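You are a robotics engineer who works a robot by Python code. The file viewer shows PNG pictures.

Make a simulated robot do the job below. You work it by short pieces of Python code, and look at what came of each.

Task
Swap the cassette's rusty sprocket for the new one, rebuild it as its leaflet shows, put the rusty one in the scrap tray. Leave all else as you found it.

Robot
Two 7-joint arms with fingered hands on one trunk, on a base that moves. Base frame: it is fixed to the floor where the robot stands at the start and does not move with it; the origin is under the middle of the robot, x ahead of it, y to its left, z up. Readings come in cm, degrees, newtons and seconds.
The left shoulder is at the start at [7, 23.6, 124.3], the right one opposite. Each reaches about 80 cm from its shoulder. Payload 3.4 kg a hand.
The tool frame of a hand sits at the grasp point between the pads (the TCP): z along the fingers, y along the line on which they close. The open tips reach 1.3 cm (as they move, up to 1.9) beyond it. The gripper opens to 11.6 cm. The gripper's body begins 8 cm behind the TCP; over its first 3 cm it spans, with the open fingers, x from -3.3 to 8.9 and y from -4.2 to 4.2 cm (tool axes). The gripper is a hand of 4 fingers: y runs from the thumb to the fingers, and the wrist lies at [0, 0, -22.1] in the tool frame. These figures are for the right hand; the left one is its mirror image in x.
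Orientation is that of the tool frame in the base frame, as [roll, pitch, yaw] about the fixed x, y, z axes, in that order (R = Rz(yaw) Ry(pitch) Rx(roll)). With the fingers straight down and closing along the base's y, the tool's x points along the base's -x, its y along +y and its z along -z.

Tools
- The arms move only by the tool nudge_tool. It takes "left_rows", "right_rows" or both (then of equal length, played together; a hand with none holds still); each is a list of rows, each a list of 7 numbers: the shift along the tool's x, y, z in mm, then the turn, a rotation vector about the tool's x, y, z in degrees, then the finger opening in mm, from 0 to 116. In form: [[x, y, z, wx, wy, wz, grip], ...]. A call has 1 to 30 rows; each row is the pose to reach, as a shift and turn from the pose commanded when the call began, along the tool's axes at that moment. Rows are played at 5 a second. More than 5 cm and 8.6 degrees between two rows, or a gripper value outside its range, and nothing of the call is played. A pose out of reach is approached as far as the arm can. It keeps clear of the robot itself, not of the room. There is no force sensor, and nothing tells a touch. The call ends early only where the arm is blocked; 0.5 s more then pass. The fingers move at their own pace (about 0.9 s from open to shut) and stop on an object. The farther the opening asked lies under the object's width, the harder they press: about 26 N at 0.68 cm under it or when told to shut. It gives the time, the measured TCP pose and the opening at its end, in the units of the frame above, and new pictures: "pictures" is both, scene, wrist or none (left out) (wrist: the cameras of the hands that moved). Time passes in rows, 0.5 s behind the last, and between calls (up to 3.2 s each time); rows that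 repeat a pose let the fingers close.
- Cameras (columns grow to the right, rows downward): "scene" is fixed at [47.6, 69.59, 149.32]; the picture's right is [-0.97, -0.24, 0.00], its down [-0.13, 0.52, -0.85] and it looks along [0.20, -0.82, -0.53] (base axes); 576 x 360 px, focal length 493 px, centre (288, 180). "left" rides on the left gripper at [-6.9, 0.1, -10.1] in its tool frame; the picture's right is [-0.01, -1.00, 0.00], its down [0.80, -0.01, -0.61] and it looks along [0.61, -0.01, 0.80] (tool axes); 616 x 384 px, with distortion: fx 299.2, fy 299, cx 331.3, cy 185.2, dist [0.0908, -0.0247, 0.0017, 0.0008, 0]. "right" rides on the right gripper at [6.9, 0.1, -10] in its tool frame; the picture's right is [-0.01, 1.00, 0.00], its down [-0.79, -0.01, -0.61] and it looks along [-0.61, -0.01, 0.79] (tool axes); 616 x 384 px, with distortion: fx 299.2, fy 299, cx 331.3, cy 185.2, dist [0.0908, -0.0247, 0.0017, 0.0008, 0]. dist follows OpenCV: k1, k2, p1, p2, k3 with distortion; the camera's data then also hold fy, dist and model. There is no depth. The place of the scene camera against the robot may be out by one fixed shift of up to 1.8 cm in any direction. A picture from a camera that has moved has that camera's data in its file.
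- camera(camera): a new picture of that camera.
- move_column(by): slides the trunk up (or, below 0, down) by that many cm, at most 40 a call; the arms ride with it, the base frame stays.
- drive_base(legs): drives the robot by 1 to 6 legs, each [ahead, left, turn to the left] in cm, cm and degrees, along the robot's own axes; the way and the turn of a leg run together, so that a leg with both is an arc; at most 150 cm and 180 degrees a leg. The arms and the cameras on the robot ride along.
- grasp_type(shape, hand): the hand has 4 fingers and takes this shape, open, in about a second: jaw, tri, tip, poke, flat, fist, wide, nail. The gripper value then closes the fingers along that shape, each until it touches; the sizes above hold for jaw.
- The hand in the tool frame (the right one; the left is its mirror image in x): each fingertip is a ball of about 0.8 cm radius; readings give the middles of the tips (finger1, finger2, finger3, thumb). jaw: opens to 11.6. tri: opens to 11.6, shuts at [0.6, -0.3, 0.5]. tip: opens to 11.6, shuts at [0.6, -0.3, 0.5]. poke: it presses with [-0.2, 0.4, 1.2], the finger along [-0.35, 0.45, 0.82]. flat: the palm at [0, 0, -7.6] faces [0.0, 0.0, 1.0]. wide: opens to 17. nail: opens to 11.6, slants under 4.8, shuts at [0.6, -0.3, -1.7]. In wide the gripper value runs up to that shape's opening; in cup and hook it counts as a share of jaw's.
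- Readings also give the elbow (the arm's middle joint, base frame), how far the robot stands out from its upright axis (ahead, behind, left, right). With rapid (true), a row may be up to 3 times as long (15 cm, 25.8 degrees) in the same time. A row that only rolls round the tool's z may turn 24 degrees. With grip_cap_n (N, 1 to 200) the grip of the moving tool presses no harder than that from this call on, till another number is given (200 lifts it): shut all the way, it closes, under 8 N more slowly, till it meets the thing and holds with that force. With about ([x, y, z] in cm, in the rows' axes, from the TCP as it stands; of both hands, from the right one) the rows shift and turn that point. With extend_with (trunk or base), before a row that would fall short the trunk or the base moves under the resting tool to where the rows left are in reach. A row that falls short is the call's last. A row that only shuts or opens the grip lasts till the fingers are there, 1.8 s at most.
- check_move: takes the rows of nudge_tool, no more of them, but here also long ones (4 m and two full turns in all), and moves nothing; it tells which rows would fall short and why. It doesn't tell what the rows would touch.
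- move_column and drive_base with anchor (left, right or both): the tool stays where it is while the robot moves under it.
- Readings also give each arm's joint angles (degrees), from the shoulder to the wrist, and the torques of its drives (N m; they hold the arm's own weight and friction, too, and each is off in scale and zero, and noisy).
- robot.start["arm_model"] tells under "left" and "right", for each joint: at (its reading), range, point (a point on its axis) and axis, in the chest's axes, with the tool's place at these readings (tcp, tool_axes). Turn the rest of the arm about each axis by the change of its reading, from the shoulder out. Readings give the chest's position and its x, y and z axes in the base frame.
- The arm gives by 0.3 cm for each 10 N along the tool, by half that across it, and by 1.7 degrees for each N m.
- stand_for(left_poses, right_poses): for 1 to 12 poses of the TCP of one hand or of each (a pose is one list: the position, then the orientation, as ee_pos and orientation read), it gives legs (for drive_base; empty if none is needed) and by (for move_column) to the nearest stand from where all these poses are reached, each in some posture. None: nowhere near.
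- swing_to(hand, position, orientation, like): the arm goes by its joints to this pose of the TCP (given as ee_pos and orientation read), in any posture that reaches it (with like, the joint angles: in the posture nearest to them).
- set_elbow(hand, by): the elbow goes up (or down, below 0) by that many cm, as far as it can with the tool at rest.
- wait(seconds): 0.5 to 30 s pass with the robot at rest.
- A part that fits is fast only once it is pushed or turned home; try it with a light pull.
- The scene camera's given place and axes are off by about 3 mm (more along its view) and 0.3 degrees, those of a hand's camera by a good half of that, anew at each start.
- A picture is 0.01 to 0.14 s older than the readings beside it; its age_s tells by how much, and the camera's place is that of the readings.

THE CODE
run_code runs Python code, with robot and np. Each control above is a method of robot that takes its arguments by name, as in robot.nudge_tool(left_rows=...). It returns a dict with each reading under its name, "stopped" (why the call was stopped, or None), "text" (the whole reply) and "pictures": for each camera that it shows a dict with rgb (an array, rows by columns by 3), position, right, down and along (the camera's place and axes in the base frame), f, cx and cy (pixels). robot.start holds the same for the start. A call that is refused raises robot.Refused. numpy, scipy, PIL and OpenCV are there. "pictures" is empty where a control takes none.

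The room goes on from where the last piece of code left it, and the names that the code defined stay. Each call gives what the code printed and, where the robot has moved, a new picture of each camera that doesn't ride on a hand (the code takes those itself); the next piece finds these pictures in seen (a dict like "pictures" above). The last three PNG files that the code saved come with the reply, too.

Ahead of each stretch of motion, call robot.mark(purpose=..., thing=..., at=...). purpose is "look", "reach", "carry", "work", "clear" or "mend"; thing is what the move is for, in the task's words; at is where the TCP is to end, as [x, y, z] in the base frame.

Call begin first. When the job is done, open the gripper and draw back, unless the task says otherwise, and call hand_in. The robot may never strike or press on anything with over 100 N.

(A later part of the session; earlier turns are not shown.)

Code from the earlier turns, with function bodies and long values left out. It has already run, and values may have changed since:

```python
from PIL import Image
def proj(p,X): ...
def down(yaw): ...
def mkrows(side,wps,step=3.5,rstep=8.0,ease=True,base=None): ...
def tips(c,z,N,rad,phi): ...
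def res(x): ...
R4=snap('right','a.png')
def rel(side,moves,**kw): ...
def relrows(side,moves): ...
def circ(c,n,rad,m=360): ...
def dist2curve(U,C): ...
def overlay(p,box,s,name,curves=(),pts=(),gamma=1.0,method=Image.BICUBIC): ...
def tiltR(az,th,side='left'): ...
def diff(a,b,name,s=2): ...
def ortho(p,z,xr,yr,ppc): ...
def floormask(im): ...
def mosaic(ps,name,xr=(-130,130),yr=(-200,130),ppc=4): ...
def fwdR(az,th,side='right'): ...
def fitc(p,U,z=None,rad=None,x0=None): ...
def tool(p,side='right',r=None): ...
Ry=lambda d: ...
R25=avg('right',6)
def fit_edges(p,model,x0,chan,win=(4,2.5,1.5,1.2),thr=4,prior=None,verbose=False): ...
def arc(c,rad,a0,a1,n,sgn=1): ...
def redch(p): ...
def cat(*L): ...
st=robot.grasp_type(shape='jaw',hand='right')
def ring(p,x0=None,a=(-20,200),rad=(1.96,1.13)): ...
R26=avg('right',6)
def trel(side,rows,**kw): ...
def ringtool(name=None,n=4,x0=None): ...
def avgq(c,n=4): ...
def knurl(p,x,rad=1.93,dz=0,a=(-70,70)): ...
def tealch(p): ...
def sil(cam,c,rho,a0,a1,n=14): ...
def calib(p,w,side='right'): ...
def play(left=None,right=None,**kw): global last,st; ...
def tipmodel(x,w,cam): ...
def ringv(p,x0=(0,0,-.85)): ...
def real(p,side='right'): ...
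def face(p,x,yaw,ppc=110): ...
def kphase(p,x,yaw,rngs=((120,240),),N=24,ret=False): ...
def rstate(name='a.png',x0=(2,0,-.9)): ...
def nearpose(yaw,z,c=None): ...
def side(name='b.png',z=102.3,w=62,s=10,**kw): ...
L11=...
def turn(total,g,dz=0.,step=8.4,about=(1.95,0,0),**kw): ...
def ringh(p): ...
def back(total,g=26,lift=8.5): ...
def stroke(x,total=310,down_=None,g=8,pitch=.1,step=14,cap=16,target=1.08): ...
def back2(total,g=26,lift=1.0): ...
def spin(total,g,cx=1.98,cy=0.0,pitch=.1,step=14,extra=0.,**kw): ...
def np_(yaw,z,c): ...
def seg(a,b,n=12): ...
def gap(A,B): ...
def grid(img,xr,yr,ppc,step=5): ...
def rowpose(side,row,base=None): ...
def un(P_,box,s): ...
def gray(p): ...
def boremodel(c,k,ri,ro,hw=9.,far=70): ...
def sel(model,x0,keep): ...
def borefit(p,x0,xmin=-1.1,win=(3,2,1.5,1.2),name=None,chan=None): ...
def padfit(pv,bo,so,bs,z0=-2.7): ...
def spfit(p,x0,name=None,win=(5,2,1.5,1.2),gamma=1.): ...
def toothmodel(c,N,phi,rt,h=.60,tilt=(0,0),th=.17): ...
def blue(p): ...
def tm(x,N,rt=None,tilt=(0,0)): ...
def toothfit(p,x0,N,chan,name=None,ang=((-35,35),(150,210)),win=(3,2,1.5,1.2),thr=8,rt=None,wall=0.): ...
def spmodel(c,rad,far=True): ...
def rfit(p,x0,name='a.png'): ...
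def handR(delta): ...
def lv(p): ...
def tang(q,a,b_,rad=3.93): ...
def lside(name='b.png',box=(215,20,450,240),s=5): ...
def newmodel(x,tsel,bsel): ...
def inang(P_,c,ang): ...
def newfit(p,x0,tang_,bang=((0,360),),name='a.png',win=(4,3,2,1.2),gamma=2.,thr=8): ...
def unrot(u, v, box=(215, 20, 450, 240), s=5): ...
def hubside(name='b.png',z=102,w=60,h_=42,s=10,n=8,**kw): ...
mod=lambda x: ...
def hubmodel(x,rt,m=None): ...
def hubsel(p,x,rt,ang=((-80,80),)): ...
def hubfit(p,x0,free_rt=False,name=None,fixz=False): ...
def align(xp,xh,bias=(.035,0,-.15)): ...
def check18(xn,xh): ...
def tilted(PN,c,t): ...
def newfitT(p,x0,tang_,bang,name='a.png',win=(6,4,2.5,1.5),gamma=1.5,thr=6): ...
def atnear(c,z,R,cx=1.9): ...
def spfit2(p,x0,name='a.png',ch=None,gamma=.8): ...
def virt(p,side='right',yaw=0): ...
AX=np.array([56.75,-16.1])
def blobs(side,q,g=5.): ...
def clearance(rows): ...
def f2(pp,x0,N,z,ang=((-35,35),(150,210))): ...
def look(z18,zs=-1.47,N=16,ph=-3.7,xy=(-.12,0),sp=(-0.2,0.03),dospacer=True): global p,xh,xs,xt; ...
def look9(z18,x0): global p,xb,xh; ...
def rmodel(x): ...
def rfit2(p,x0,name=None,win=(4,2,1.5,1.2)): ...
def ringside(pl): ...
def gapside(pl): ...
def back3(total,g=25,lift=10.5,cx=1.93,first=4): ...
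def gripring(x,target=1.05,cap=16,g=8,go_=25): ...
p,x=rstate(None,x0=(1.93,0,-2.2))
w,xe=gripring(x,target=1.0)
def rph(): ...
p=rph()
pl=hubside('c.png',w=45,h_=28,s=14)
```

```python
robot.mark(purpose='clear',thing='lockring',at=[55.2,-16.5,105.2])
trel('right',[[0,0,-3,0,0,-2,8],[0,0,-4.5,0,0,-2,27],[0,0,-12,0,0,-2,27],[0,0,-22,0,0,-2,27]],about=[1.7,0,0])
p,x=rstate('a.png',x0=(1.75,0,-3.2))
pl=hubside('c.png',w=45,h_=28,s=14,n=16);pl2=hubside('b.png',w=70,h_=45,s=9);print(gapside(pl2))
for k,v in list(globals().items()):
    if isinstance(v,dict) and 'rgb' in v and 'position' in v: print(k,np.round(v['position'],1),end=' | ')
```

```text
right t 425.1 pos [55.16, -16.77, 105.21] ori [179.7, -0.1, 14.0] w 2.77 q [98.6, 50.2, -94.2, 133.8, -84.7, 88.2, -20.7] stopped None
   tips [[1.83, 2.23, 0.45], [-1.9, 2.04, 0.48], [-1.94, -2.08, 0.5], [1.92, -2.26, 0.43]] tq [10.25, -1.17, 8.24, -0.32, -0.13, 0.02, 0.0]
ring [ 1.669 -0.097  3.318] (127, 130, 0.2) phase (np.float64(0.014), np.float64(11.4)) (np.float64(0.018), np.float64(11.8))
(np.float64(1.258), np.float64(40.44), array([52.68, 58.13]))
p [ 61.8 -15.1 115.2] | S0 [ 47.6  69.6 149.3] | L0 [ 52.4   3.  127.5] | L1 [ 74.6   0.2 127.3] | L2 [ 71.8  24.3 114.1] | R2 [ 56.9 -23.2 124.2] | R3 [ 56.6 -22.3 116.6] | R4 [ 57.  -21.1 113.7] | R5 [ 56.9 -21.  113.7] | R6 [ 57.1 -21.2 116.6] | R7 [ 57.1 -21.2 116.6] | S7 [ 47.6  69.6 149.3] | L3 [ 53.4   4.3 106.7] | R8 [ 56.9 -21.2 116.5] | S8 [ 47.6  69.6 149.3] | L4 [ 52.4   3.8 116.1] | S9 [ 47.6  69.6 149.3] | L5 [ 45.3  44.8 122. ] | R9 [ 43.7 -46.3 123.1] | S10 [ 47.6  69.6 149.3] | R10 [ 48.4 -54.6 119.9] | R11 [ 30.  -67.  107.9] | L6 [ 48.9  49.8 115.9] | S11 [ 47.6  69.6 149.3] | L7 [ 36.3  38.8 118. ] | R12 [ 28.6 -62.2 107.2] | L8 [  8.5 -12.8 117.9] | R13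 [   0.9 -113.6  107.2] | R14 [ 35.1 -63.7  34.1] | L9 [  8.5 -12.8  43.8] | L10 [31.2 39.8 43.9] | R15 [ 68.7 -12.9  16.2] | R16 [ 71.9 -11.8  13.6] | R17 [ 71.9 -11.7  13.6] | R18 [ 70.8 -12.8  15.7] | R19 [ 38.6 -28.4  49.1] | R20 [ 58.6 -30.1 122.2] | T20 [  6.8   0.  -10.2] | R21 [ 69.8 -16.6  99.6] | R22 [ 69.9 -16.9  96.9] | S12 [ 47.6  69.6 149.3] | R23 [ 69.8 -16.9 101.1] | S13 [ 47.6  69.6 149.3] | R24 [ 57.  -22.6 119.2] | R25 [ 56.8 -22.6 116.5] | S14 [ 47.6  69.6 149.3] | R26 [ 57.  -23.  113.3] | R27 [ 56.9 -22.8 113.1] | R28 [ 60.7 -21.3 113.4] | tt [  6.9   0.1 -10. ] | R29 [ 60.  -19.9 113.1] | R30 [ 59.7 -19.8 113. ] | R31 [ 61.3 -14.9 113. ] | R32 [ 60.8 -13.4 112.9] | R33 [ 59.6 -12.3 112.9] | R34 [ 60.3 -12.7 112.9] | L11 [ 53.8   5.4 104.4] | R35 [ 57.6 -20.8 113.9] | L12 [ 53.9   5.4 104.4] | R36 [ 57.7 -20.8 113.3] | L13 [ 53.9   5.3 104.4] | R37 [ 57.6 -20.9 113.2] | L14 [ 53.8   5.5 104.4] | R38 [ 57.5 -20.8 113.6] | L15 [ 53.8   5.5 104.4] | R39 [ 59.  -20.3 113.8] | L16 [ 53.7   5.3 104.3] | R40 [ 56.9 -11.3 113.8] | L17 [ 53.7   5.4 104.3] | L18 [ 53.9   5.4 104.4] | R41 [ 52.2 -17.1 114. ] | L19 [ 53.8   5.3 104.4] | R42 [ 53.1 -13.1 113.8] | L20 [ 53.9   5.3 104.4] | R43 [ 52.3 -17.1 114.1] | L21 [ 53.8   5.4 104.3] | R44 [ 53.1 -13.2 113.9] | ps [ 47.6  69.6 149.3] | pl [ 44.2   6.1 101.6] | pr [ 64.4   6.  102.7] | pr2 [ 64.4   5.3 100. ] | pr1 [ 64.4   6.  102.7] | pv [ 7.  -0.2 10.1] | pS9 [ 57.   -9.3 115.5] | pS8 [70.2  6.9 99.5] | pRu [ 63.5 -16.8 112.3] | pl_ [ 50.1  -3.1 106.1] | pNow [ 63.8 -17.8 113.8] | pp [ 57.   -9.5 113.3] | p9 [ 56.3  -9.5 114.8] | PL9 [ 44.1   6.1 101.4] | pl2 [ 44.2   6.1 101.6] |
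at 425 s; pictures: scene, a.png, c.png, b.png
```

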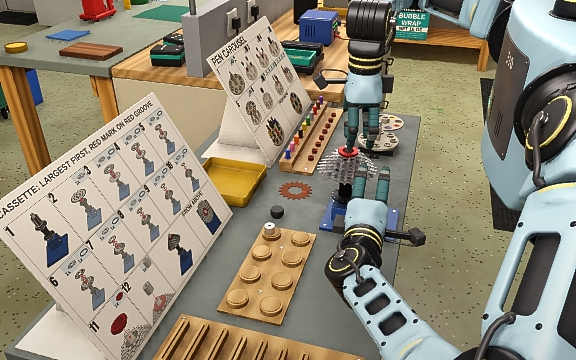

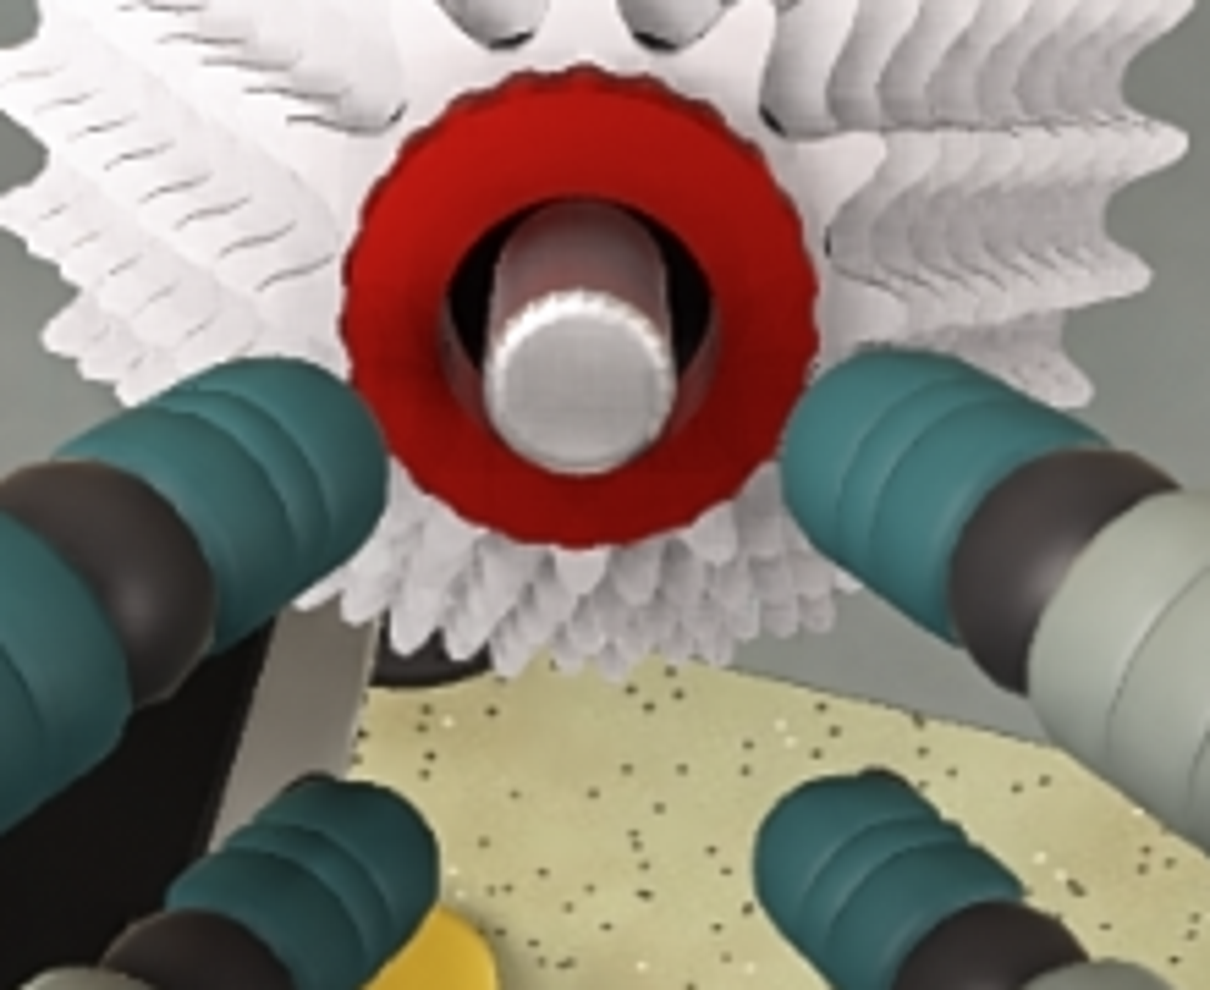

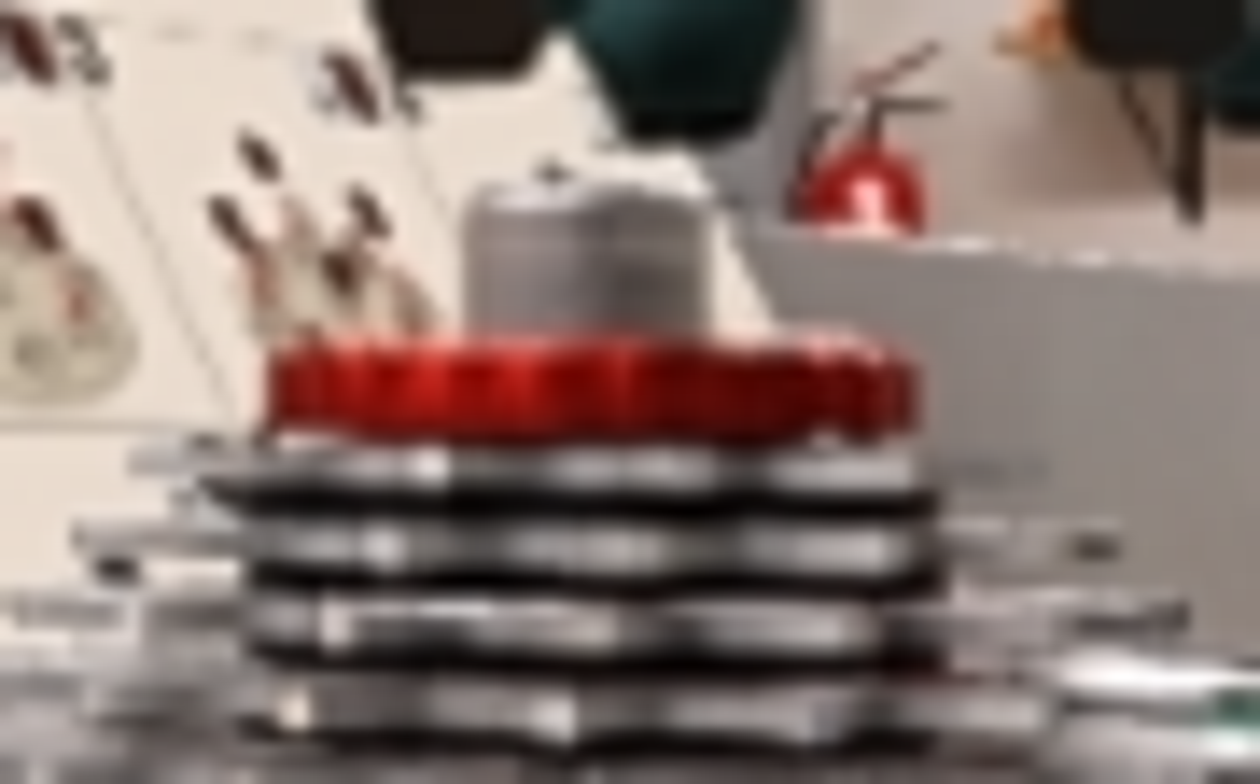

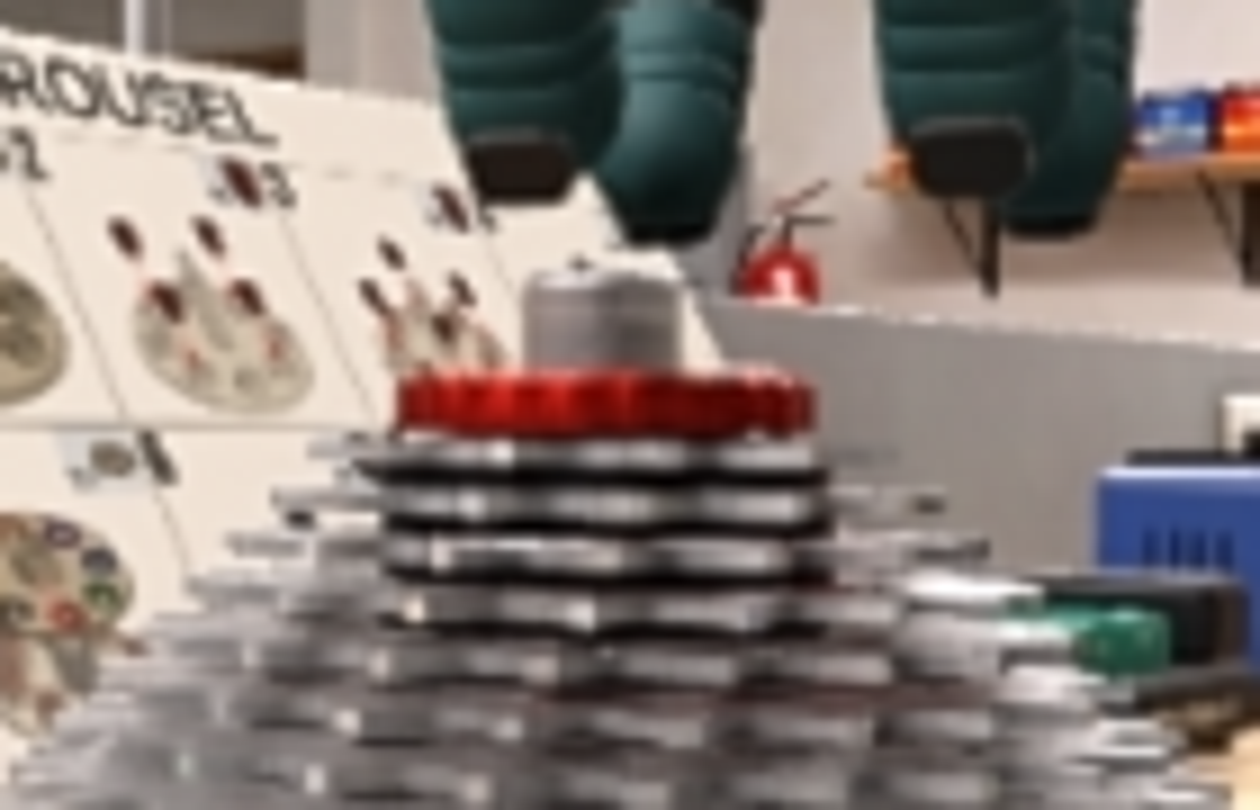

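```python
def yawof(pic):
    a=pic['along'];return np.degrees(np.arctan2(-a[1],-a[0]))
def cmp(pic,name=None):
    yaw=yawof(pic);best=None
    for x0 in ((0,0,-1.2),(0,0,-2),(0,0,-4.3),(1.9,0,-1.3),(1.7,0,-3.3),(1.9,0,-2.1),(0.5,0,-1.2),(.3,0,-1)):
        try:
            x,q=ringv(pic,x0)
            if best is None or q[0]>best[1][0]:best=(x,q)
        except Exception as e: pass
    x,q=best;c=x*[1,-1,-1];kap=177.4-yaw
    pv=virt(pic)
    t,q2=f2(pic,[c[0],c[1],c[2]-.55,((kap+15)%30)-15],12,c[2]-.55,ang=((-50,50),))
    # parallax -> height
    k=(6.99-c[0]-2.2)/(10.11-c[2]+.55)
    print(name,'yaw',round(yaw,1),'ring',np.round(x,3),q,'S9',np.round(t,3),q2,'dx',round(t[0]-c[0],3),'k',round(k,2),'phase',kphase(pic,x,yaw),kphase(pic,x,yaw,((-50,50),)))
    return x
for n in ('R25','R26','R27','R28','R29','R30','R31','p'):
    try: cmp(globals()[n],n)
    except Exception as e: print(n,e)
overlay(R26,(220,40,440,220),5.5,'a.png');overlay(R25,(220,20,440,200),5.5,'b.png')
u,v=proj(real(L11,'left'),[*AX,102])[0].astype(int);overlay(L11,(u-32,v-45,u+32,v+45),13,'c.png');Image.open('c.png').rotate(-90,expand=True).save('c.png')
```

```text
R25 yaw -90.7 ring [ 0.333 -0.035  4.456] (130, 130, 0.2) S9 [ 0.379  0.022 -2.038] (37, 40, 0.4) dx 0.046 k 0.29 phase (np.float64(0.024), np.float64(14.3)) (np.float64(0.017), np.float64(13.9))
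numpy/_core/fromnumeric.py:3860: RuntimeWarning: Mean of empty slice.
  return _methods._mean(a, axis=axis, dtype=dtype,
numpy/_core/_methods.py:144: RuntimeWarning: invalid value encountered in scalar divide
  ret = ret.dtype.type(ret / rcount)
R26 yaw -90.6 ring [0.017 0.264 1.199] (129, 130, 0.11) S9 [ 0.101 -0.307 -0.818] (29, 40, 0.28) dx 0.084 k 0.4 phase (np.float64(0.008), np.float64(0.6)) (np.float64(0.019), np.float64(14.1))
R27 yaw -90.6 ring [-0.072  0.055  0.985] (129, 130, 0.11) S9 [ 0.045 -0.089 -1.736] (25, 40, 0.43) dx 0.117 k 0.42 phase (np.float64(0.004), np.float64(2.7)) (np.float64(0.016), np.float64(14.0))
R28 yaw -53.7 ring [0.196 0.004 1.184] (91, 130, 0.33) S9 [  0.26    0.014 -10.089] (28, 40, 0.53) dx 0.065 k 0.39 phase (np.float64(0.015), np.float64(4.7)) (np.float64(0.016), np.float64(9.2))
R29 yaw -52.6 ring [1.733 0.163 1.054] (130, 130, 0.22) S9 [ 1.787 -0.179 -8.976] (35, 40, 0.33) dx 0.054 k 0.26 phase (np.float64(0.01), np.float64(7.9)) (np.float64(0.014), np.float64(7.7))
R30 yaw -52.9 ring [ 1.978 -0.005  0.86 ] (112, 130, 0.18) S9 [  1.986   0.009 -10.249] (35, 40, 0.34) dx 0.008 k 0.24 phase (np.float64(0.006), np.float64(7.2)) (np.float64(0.012), np.float64(7.2))
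R31 yaw 14.3 ring [2.043 0.105 0.885] (108, 130, 0.2) S9 [ 2.094 -0.109 13.721] (36, 40, 0.39) dx 0.051 k 0.24 phase (np.float64(0.012), np.float64(7.1)) (np.float64(0.014), np.float64(7.4))
p yaw 14.0 ring [ 1.669 -0.097  3.319] (127, 130, 0.19) S9 [ 1.728  0.072 13.967] (35, 40, 0.31) dx 0.059 k 0.22 phase (np.float64(0.014), np.float64(11.4)) (np.float64(0.018), np.float64(11.9))
at 425 s; pictures: a.png, b.png, c.png
```

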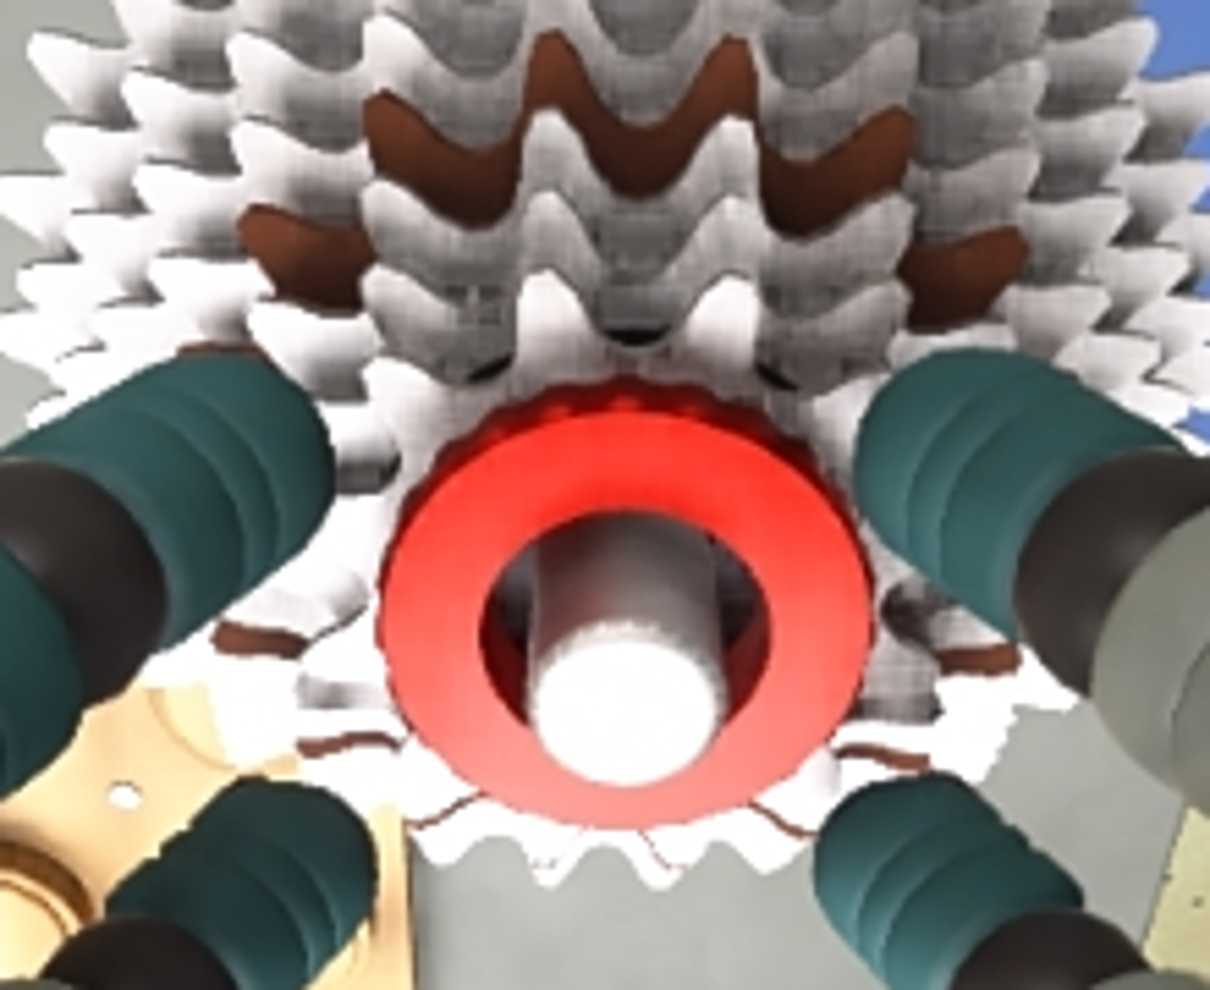

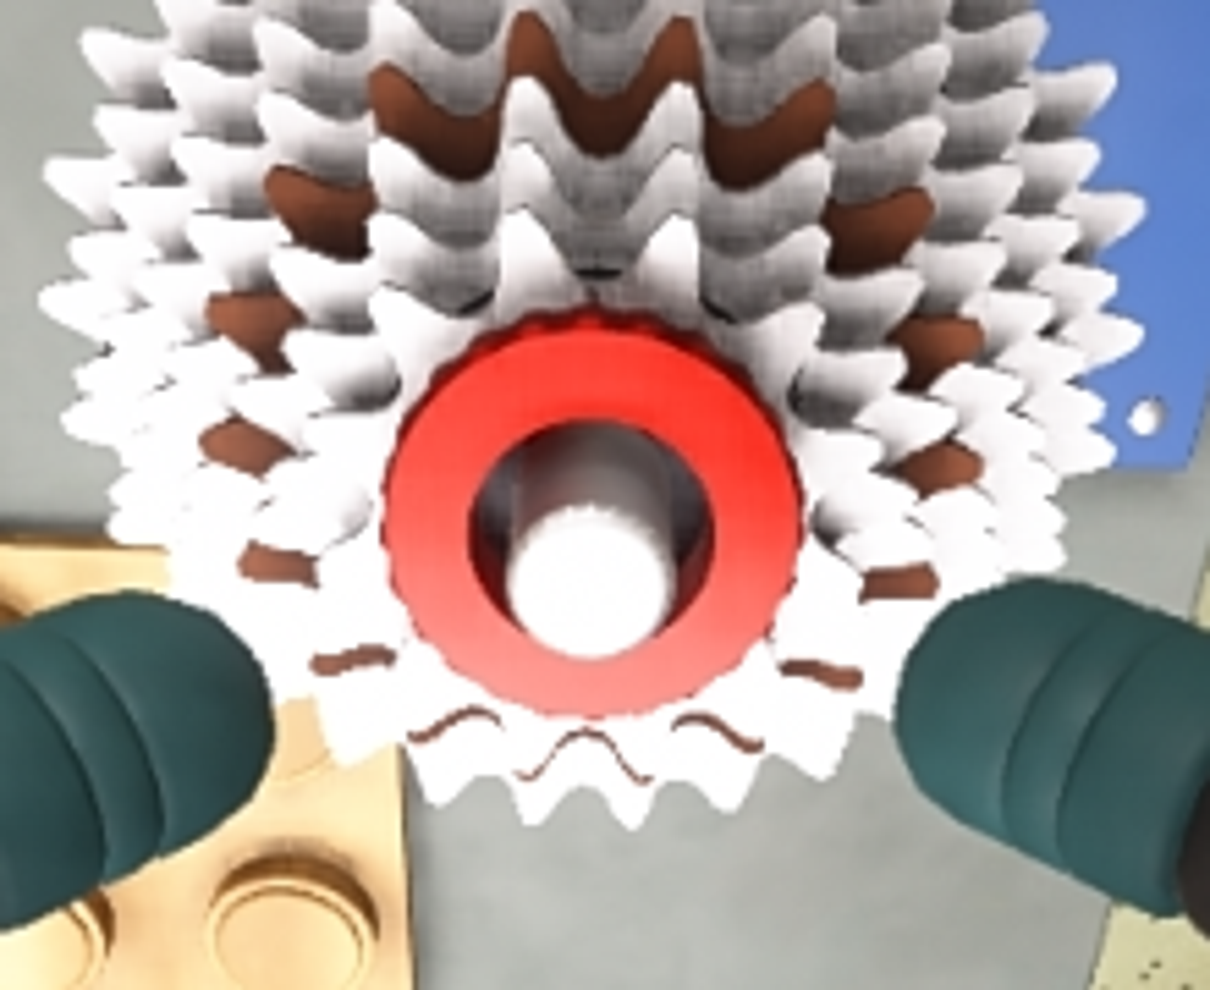

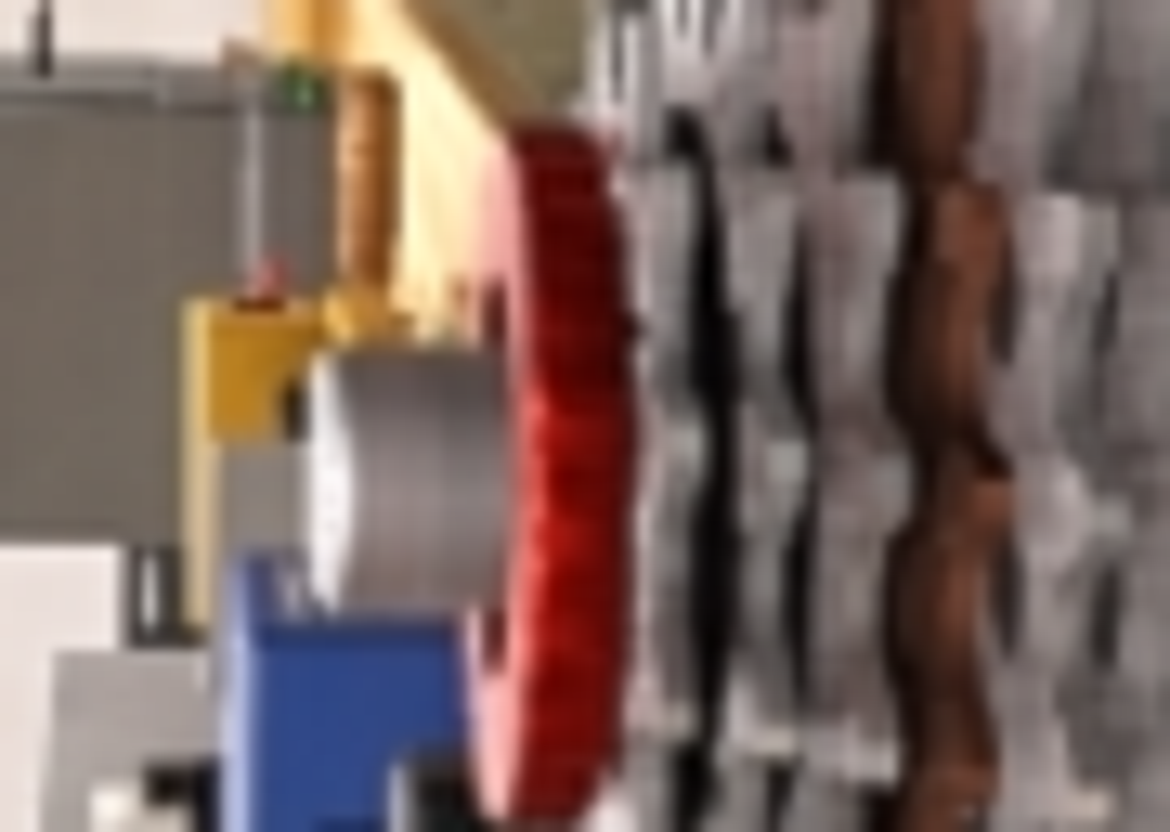

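```python
robot.mark(purpose='reach',thing='end cap',at=[70.3,-7.6,89.0])
rows=mkrows('right',[((57,-16,106),down(24),30),((63,-12,105),down(50),32),((69,-8.3,98),down(80),34),((70.25,-7.6,93.5),down(90),34),((70.25,-7.6,90.8),None,34,2.)],step=3.5)
cl=clearance(rows);print(len(rows),cl)
if min(cl)>2.5:
    play(right=rows)
    p=avgq('right',8);overlay(p,(220,20,440,200),5.5,'a.png')
    overlay(R4,(220,40,440,220),5.5,'b.png')
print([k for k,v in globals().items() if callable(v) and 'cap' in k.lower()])
```

```text
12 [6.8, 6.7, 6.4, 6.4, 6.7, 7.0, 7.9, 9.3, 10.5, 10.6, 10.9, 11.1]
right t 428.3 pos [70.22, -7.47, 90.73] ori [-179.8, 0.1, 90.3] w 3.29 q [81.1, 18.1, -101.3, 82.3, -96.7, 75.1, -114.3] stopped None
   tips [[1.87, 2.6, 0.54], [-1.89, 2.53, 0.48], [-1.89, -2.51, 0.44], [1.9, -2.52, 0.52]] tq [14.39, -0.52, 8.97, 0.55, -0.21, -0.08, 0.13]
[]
at 428 s; pictures: scene, a.png, b.png
```

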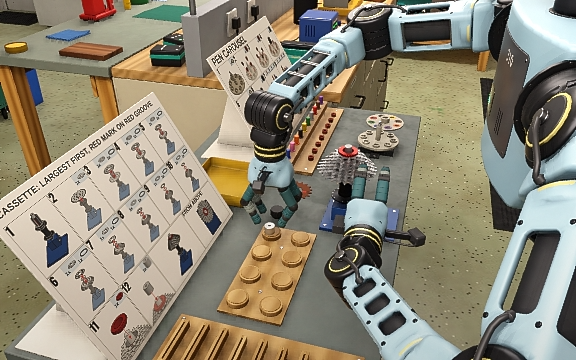

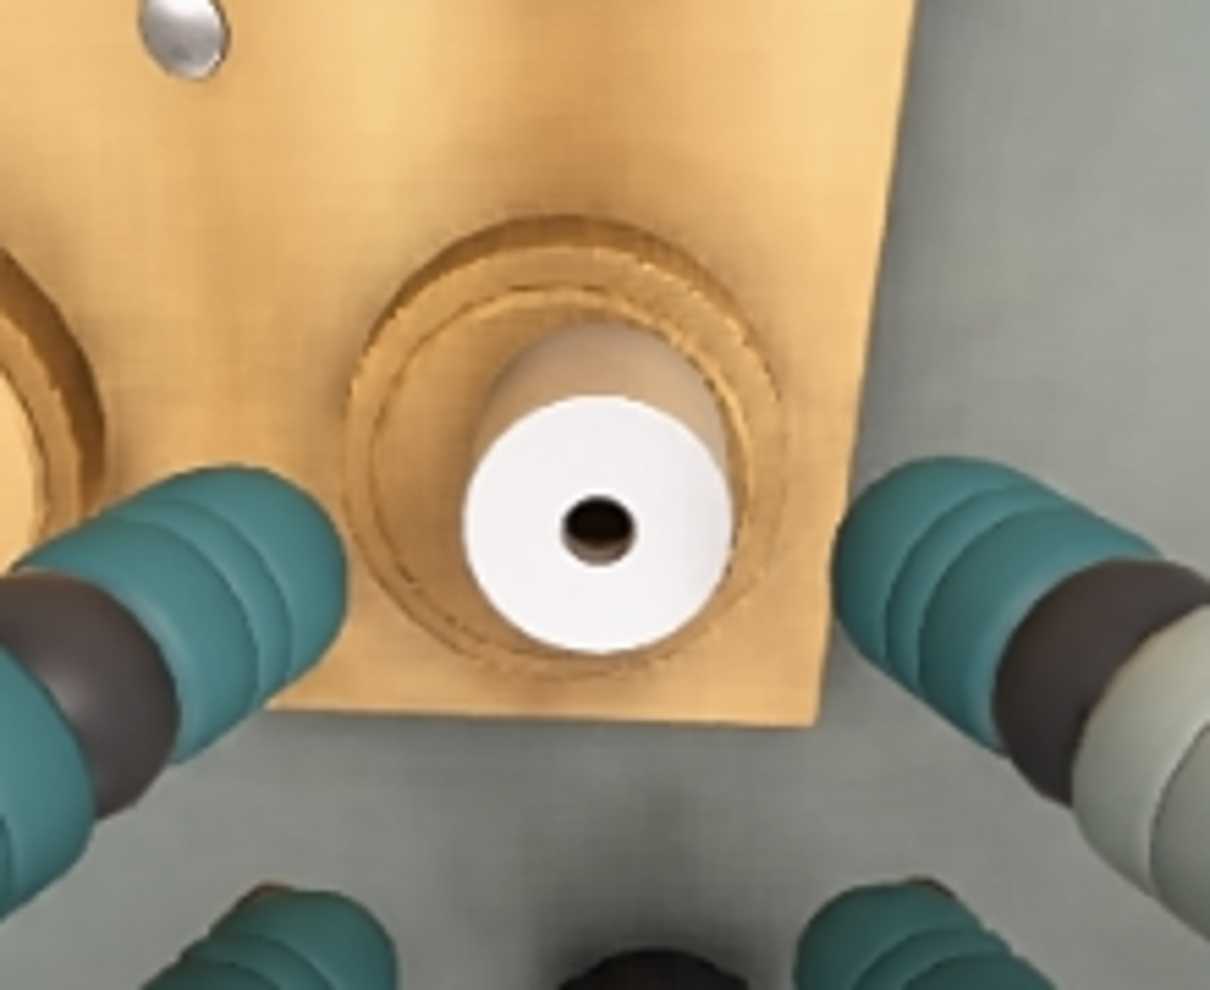

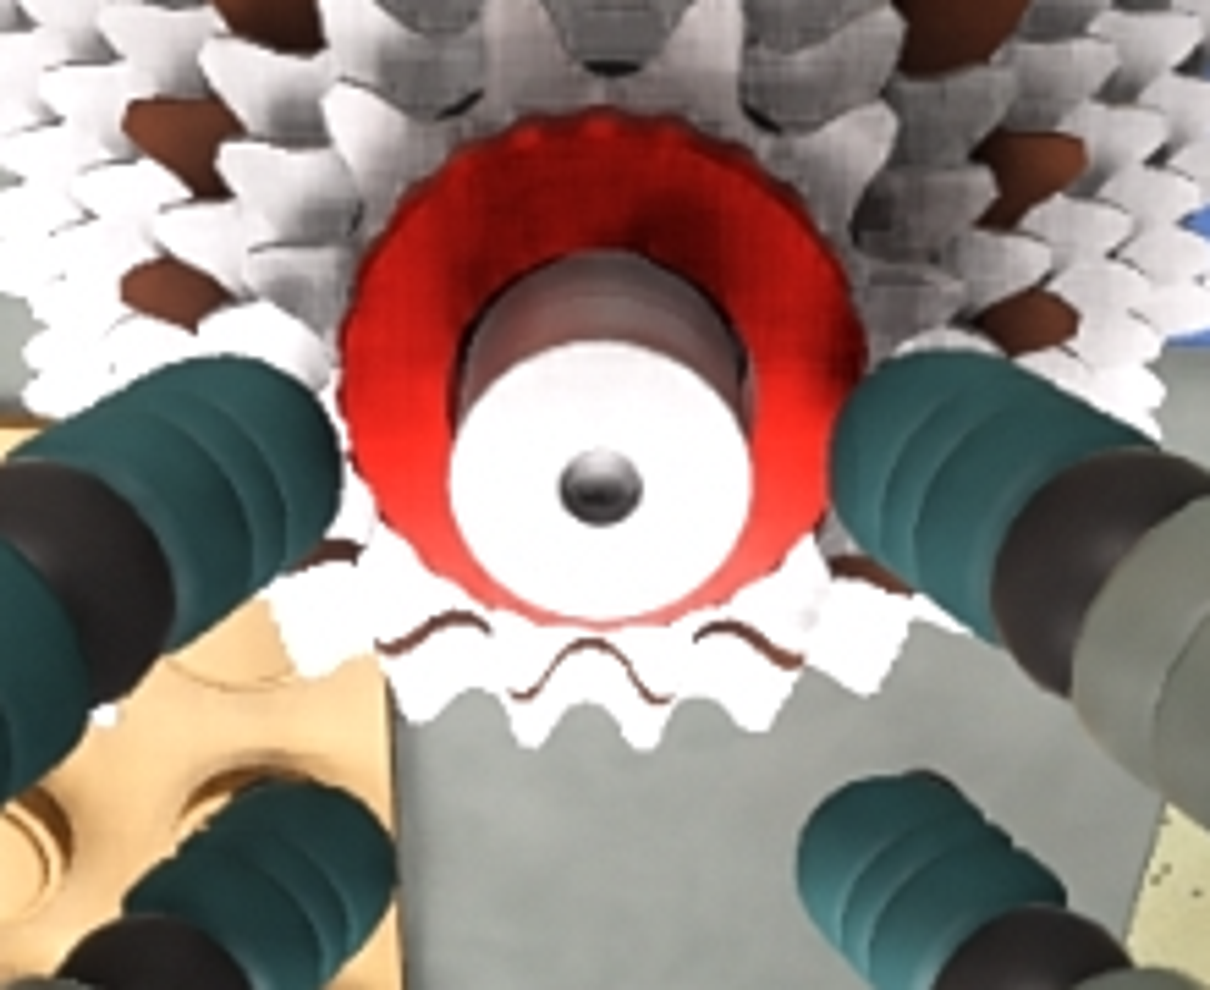

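```python
def capfit(p,x0,name=None,rng=(0,359),win=(8,4,2,1.5),rc=1.015):
    pv=virt(p);m=lambda x:cat(arc(x,rc,rng[0],rng[1],120))
    x,q_=fit_edges(pv,m,x0,blue(p) if False else p['rgb'][...,2].astype(float),win=win,thr=8)
    if name:
        u,v=proj(pv,x[:3])[0].astype(int);overlay(pv,(u-80,v-75,u+80,v+65),7,name,pts=[m(x)[0]],curves=[circ(x-[0,0,1.6],[0,0,1],rc)],gamma=1.2)
    return x,q_
xc,q=capfit(p,[1.7,0,-1.8],'a.png');print(xc,q,'top z',st['right_ee_pos'][2]+xc[2])
x4,q=capfit(R4,[1.9,-.05,-.1],'b.png');print(x4,q)
print(rfit2(R4,[1.9,-.05,-1.7,0],'c.png'))
```

```text
[ 1.738 -0.068 -1.503] (120, 120, 0.1) top z 89.2268882599442
[ 1.93  -0.095 -0.004] (120, 120, 0.1)
(array([ 1.693, -0.08 , -1.943,  4.867]), (116, 166, 0.29))
at 428 s; pictures: a.png, b.png, c.png
```

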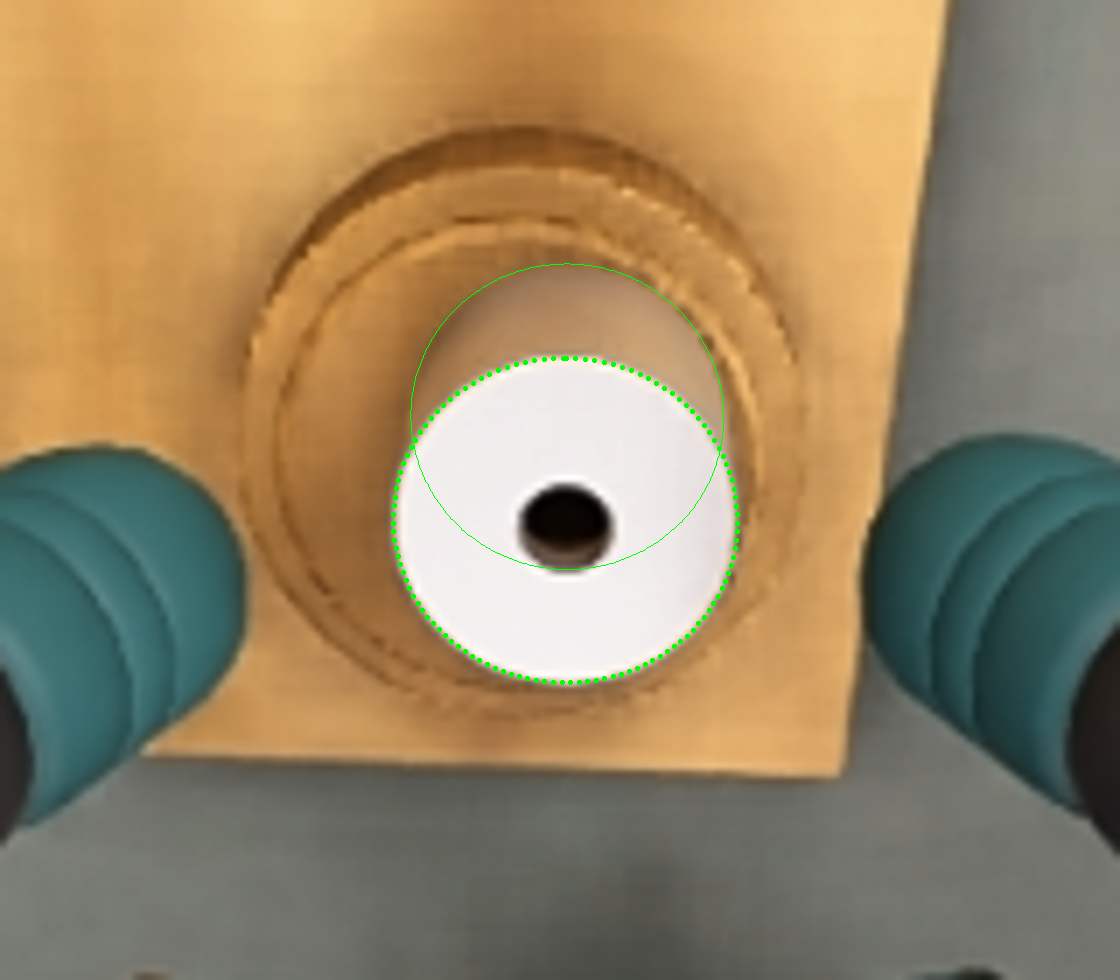

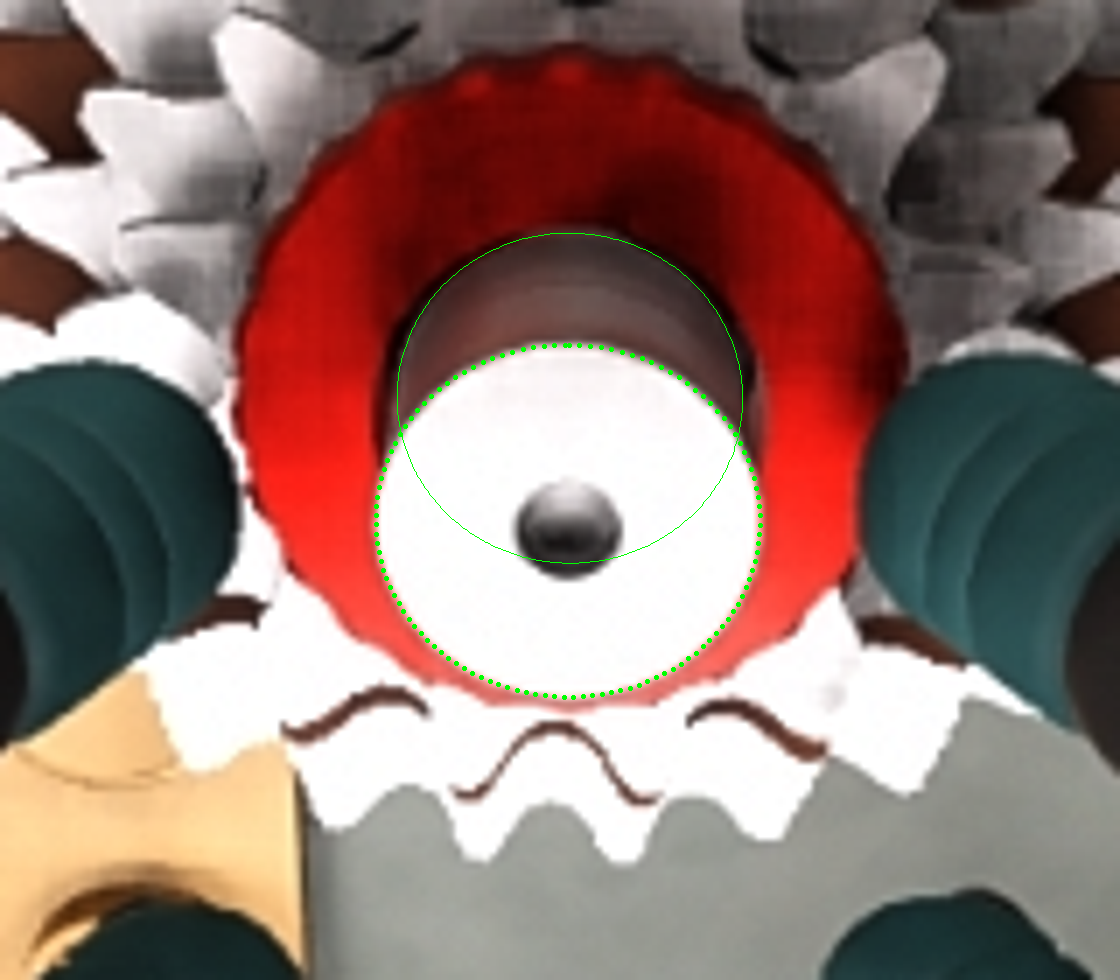

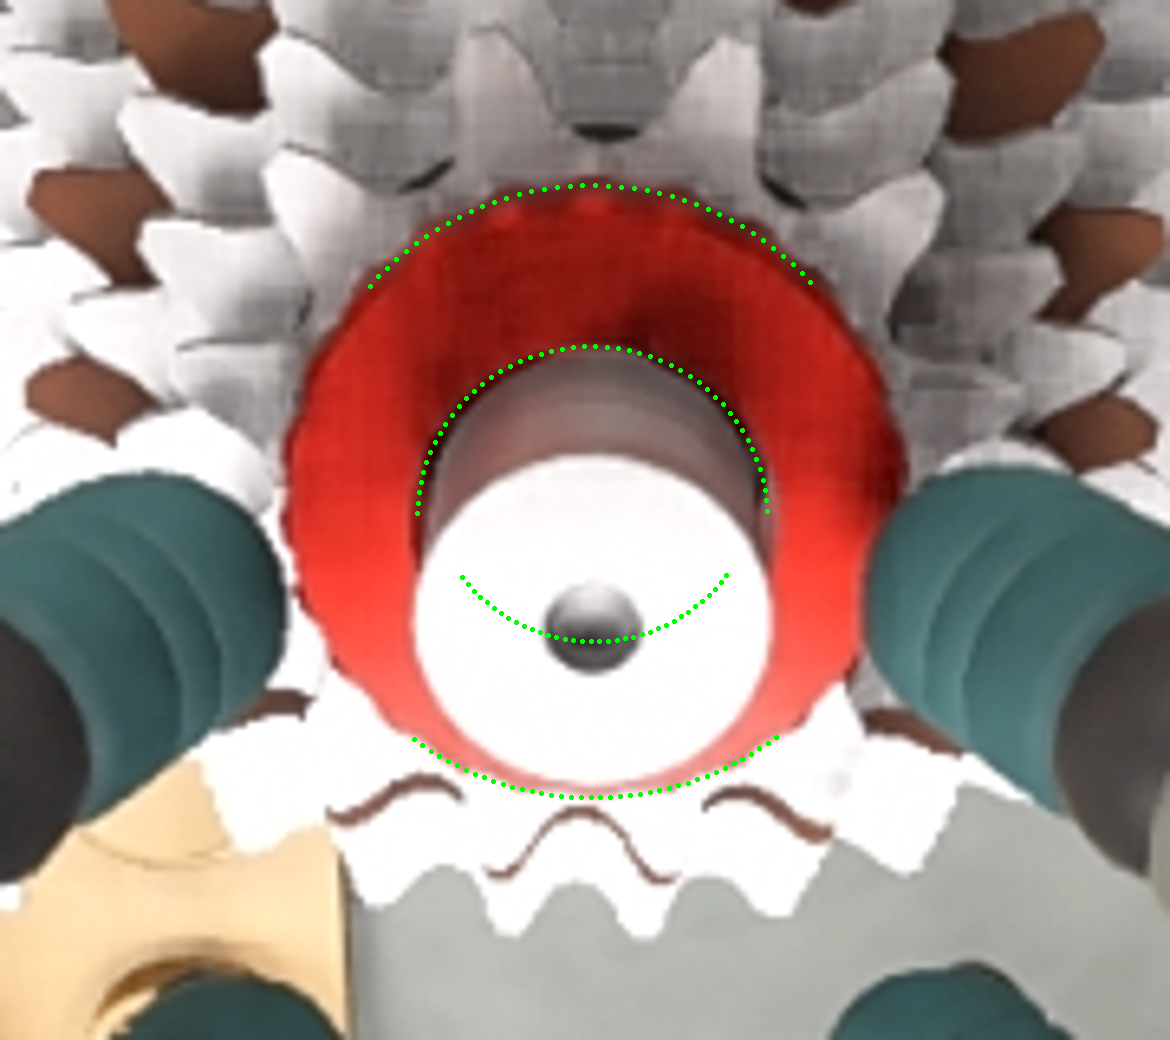

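```python
trel('right',[[-1.2,.6,6,0,0,0,33],[-1.4,.6,11,0,0,0,32],[-1.4,.6,13.3,0,0,0,31]],grip_cap_n=6)
p=avgq('right',6);xc,q=capfit(p,[1.88,0,-.17],'a.png');print(xc,q)
if abs(xc[0]-1.88)<.13 and abs(xc[1])<.15:
    trel('right',[[0,0,0,0,0,0,12],[0,0,0,0,0,0,12]],grip_cap_n=6)
    p=avgq('right',6);xc,q=capfit(p,xc,'b.png');print(xc,q)
```

```text
right t 429.4 pos [70.16, -7.42, 89.34] ori [-179.8, 0.1, 90.3] w 3.19 q [79.8, 17.6, -102.0, 80.9, -97.5, 73.7, -114.9] stopped None
   tips [[1.92, 2.34, 0.53], [-1.89, 2.38, 0.53], [-1.85, -2.28, 0.46], [1.95, -2.37, 0.6]] tq [13.62, -1.12, 8.93, 0.12, -0.21, -0.09, 0.01]
[ 1.874  0.031 -0.136] (120, 120, 0.1)
right t 430.5 pos [70.16, -7.43, 89.33] ori [-179.8, 0.1, 90.3] w 1.45 q [79.8, 17.6, -102.0, 80.9, -97.5, 73.7, -114.9] stopped None
   tips [[1.93, 1.6, 0.44], [-1.95, 0.89, 0.2], [-1.91, -0.87, 0.13], [1.87, -1.47, 0.44]] tq [14.4, -1.03, 9.07, 0.63, -0.13, -0.04, 0.03]
[ 1.891 -0.088 -0.073] (97, 120, 0.11)
at 431 s; pictures: scene, a.png, b.png
```

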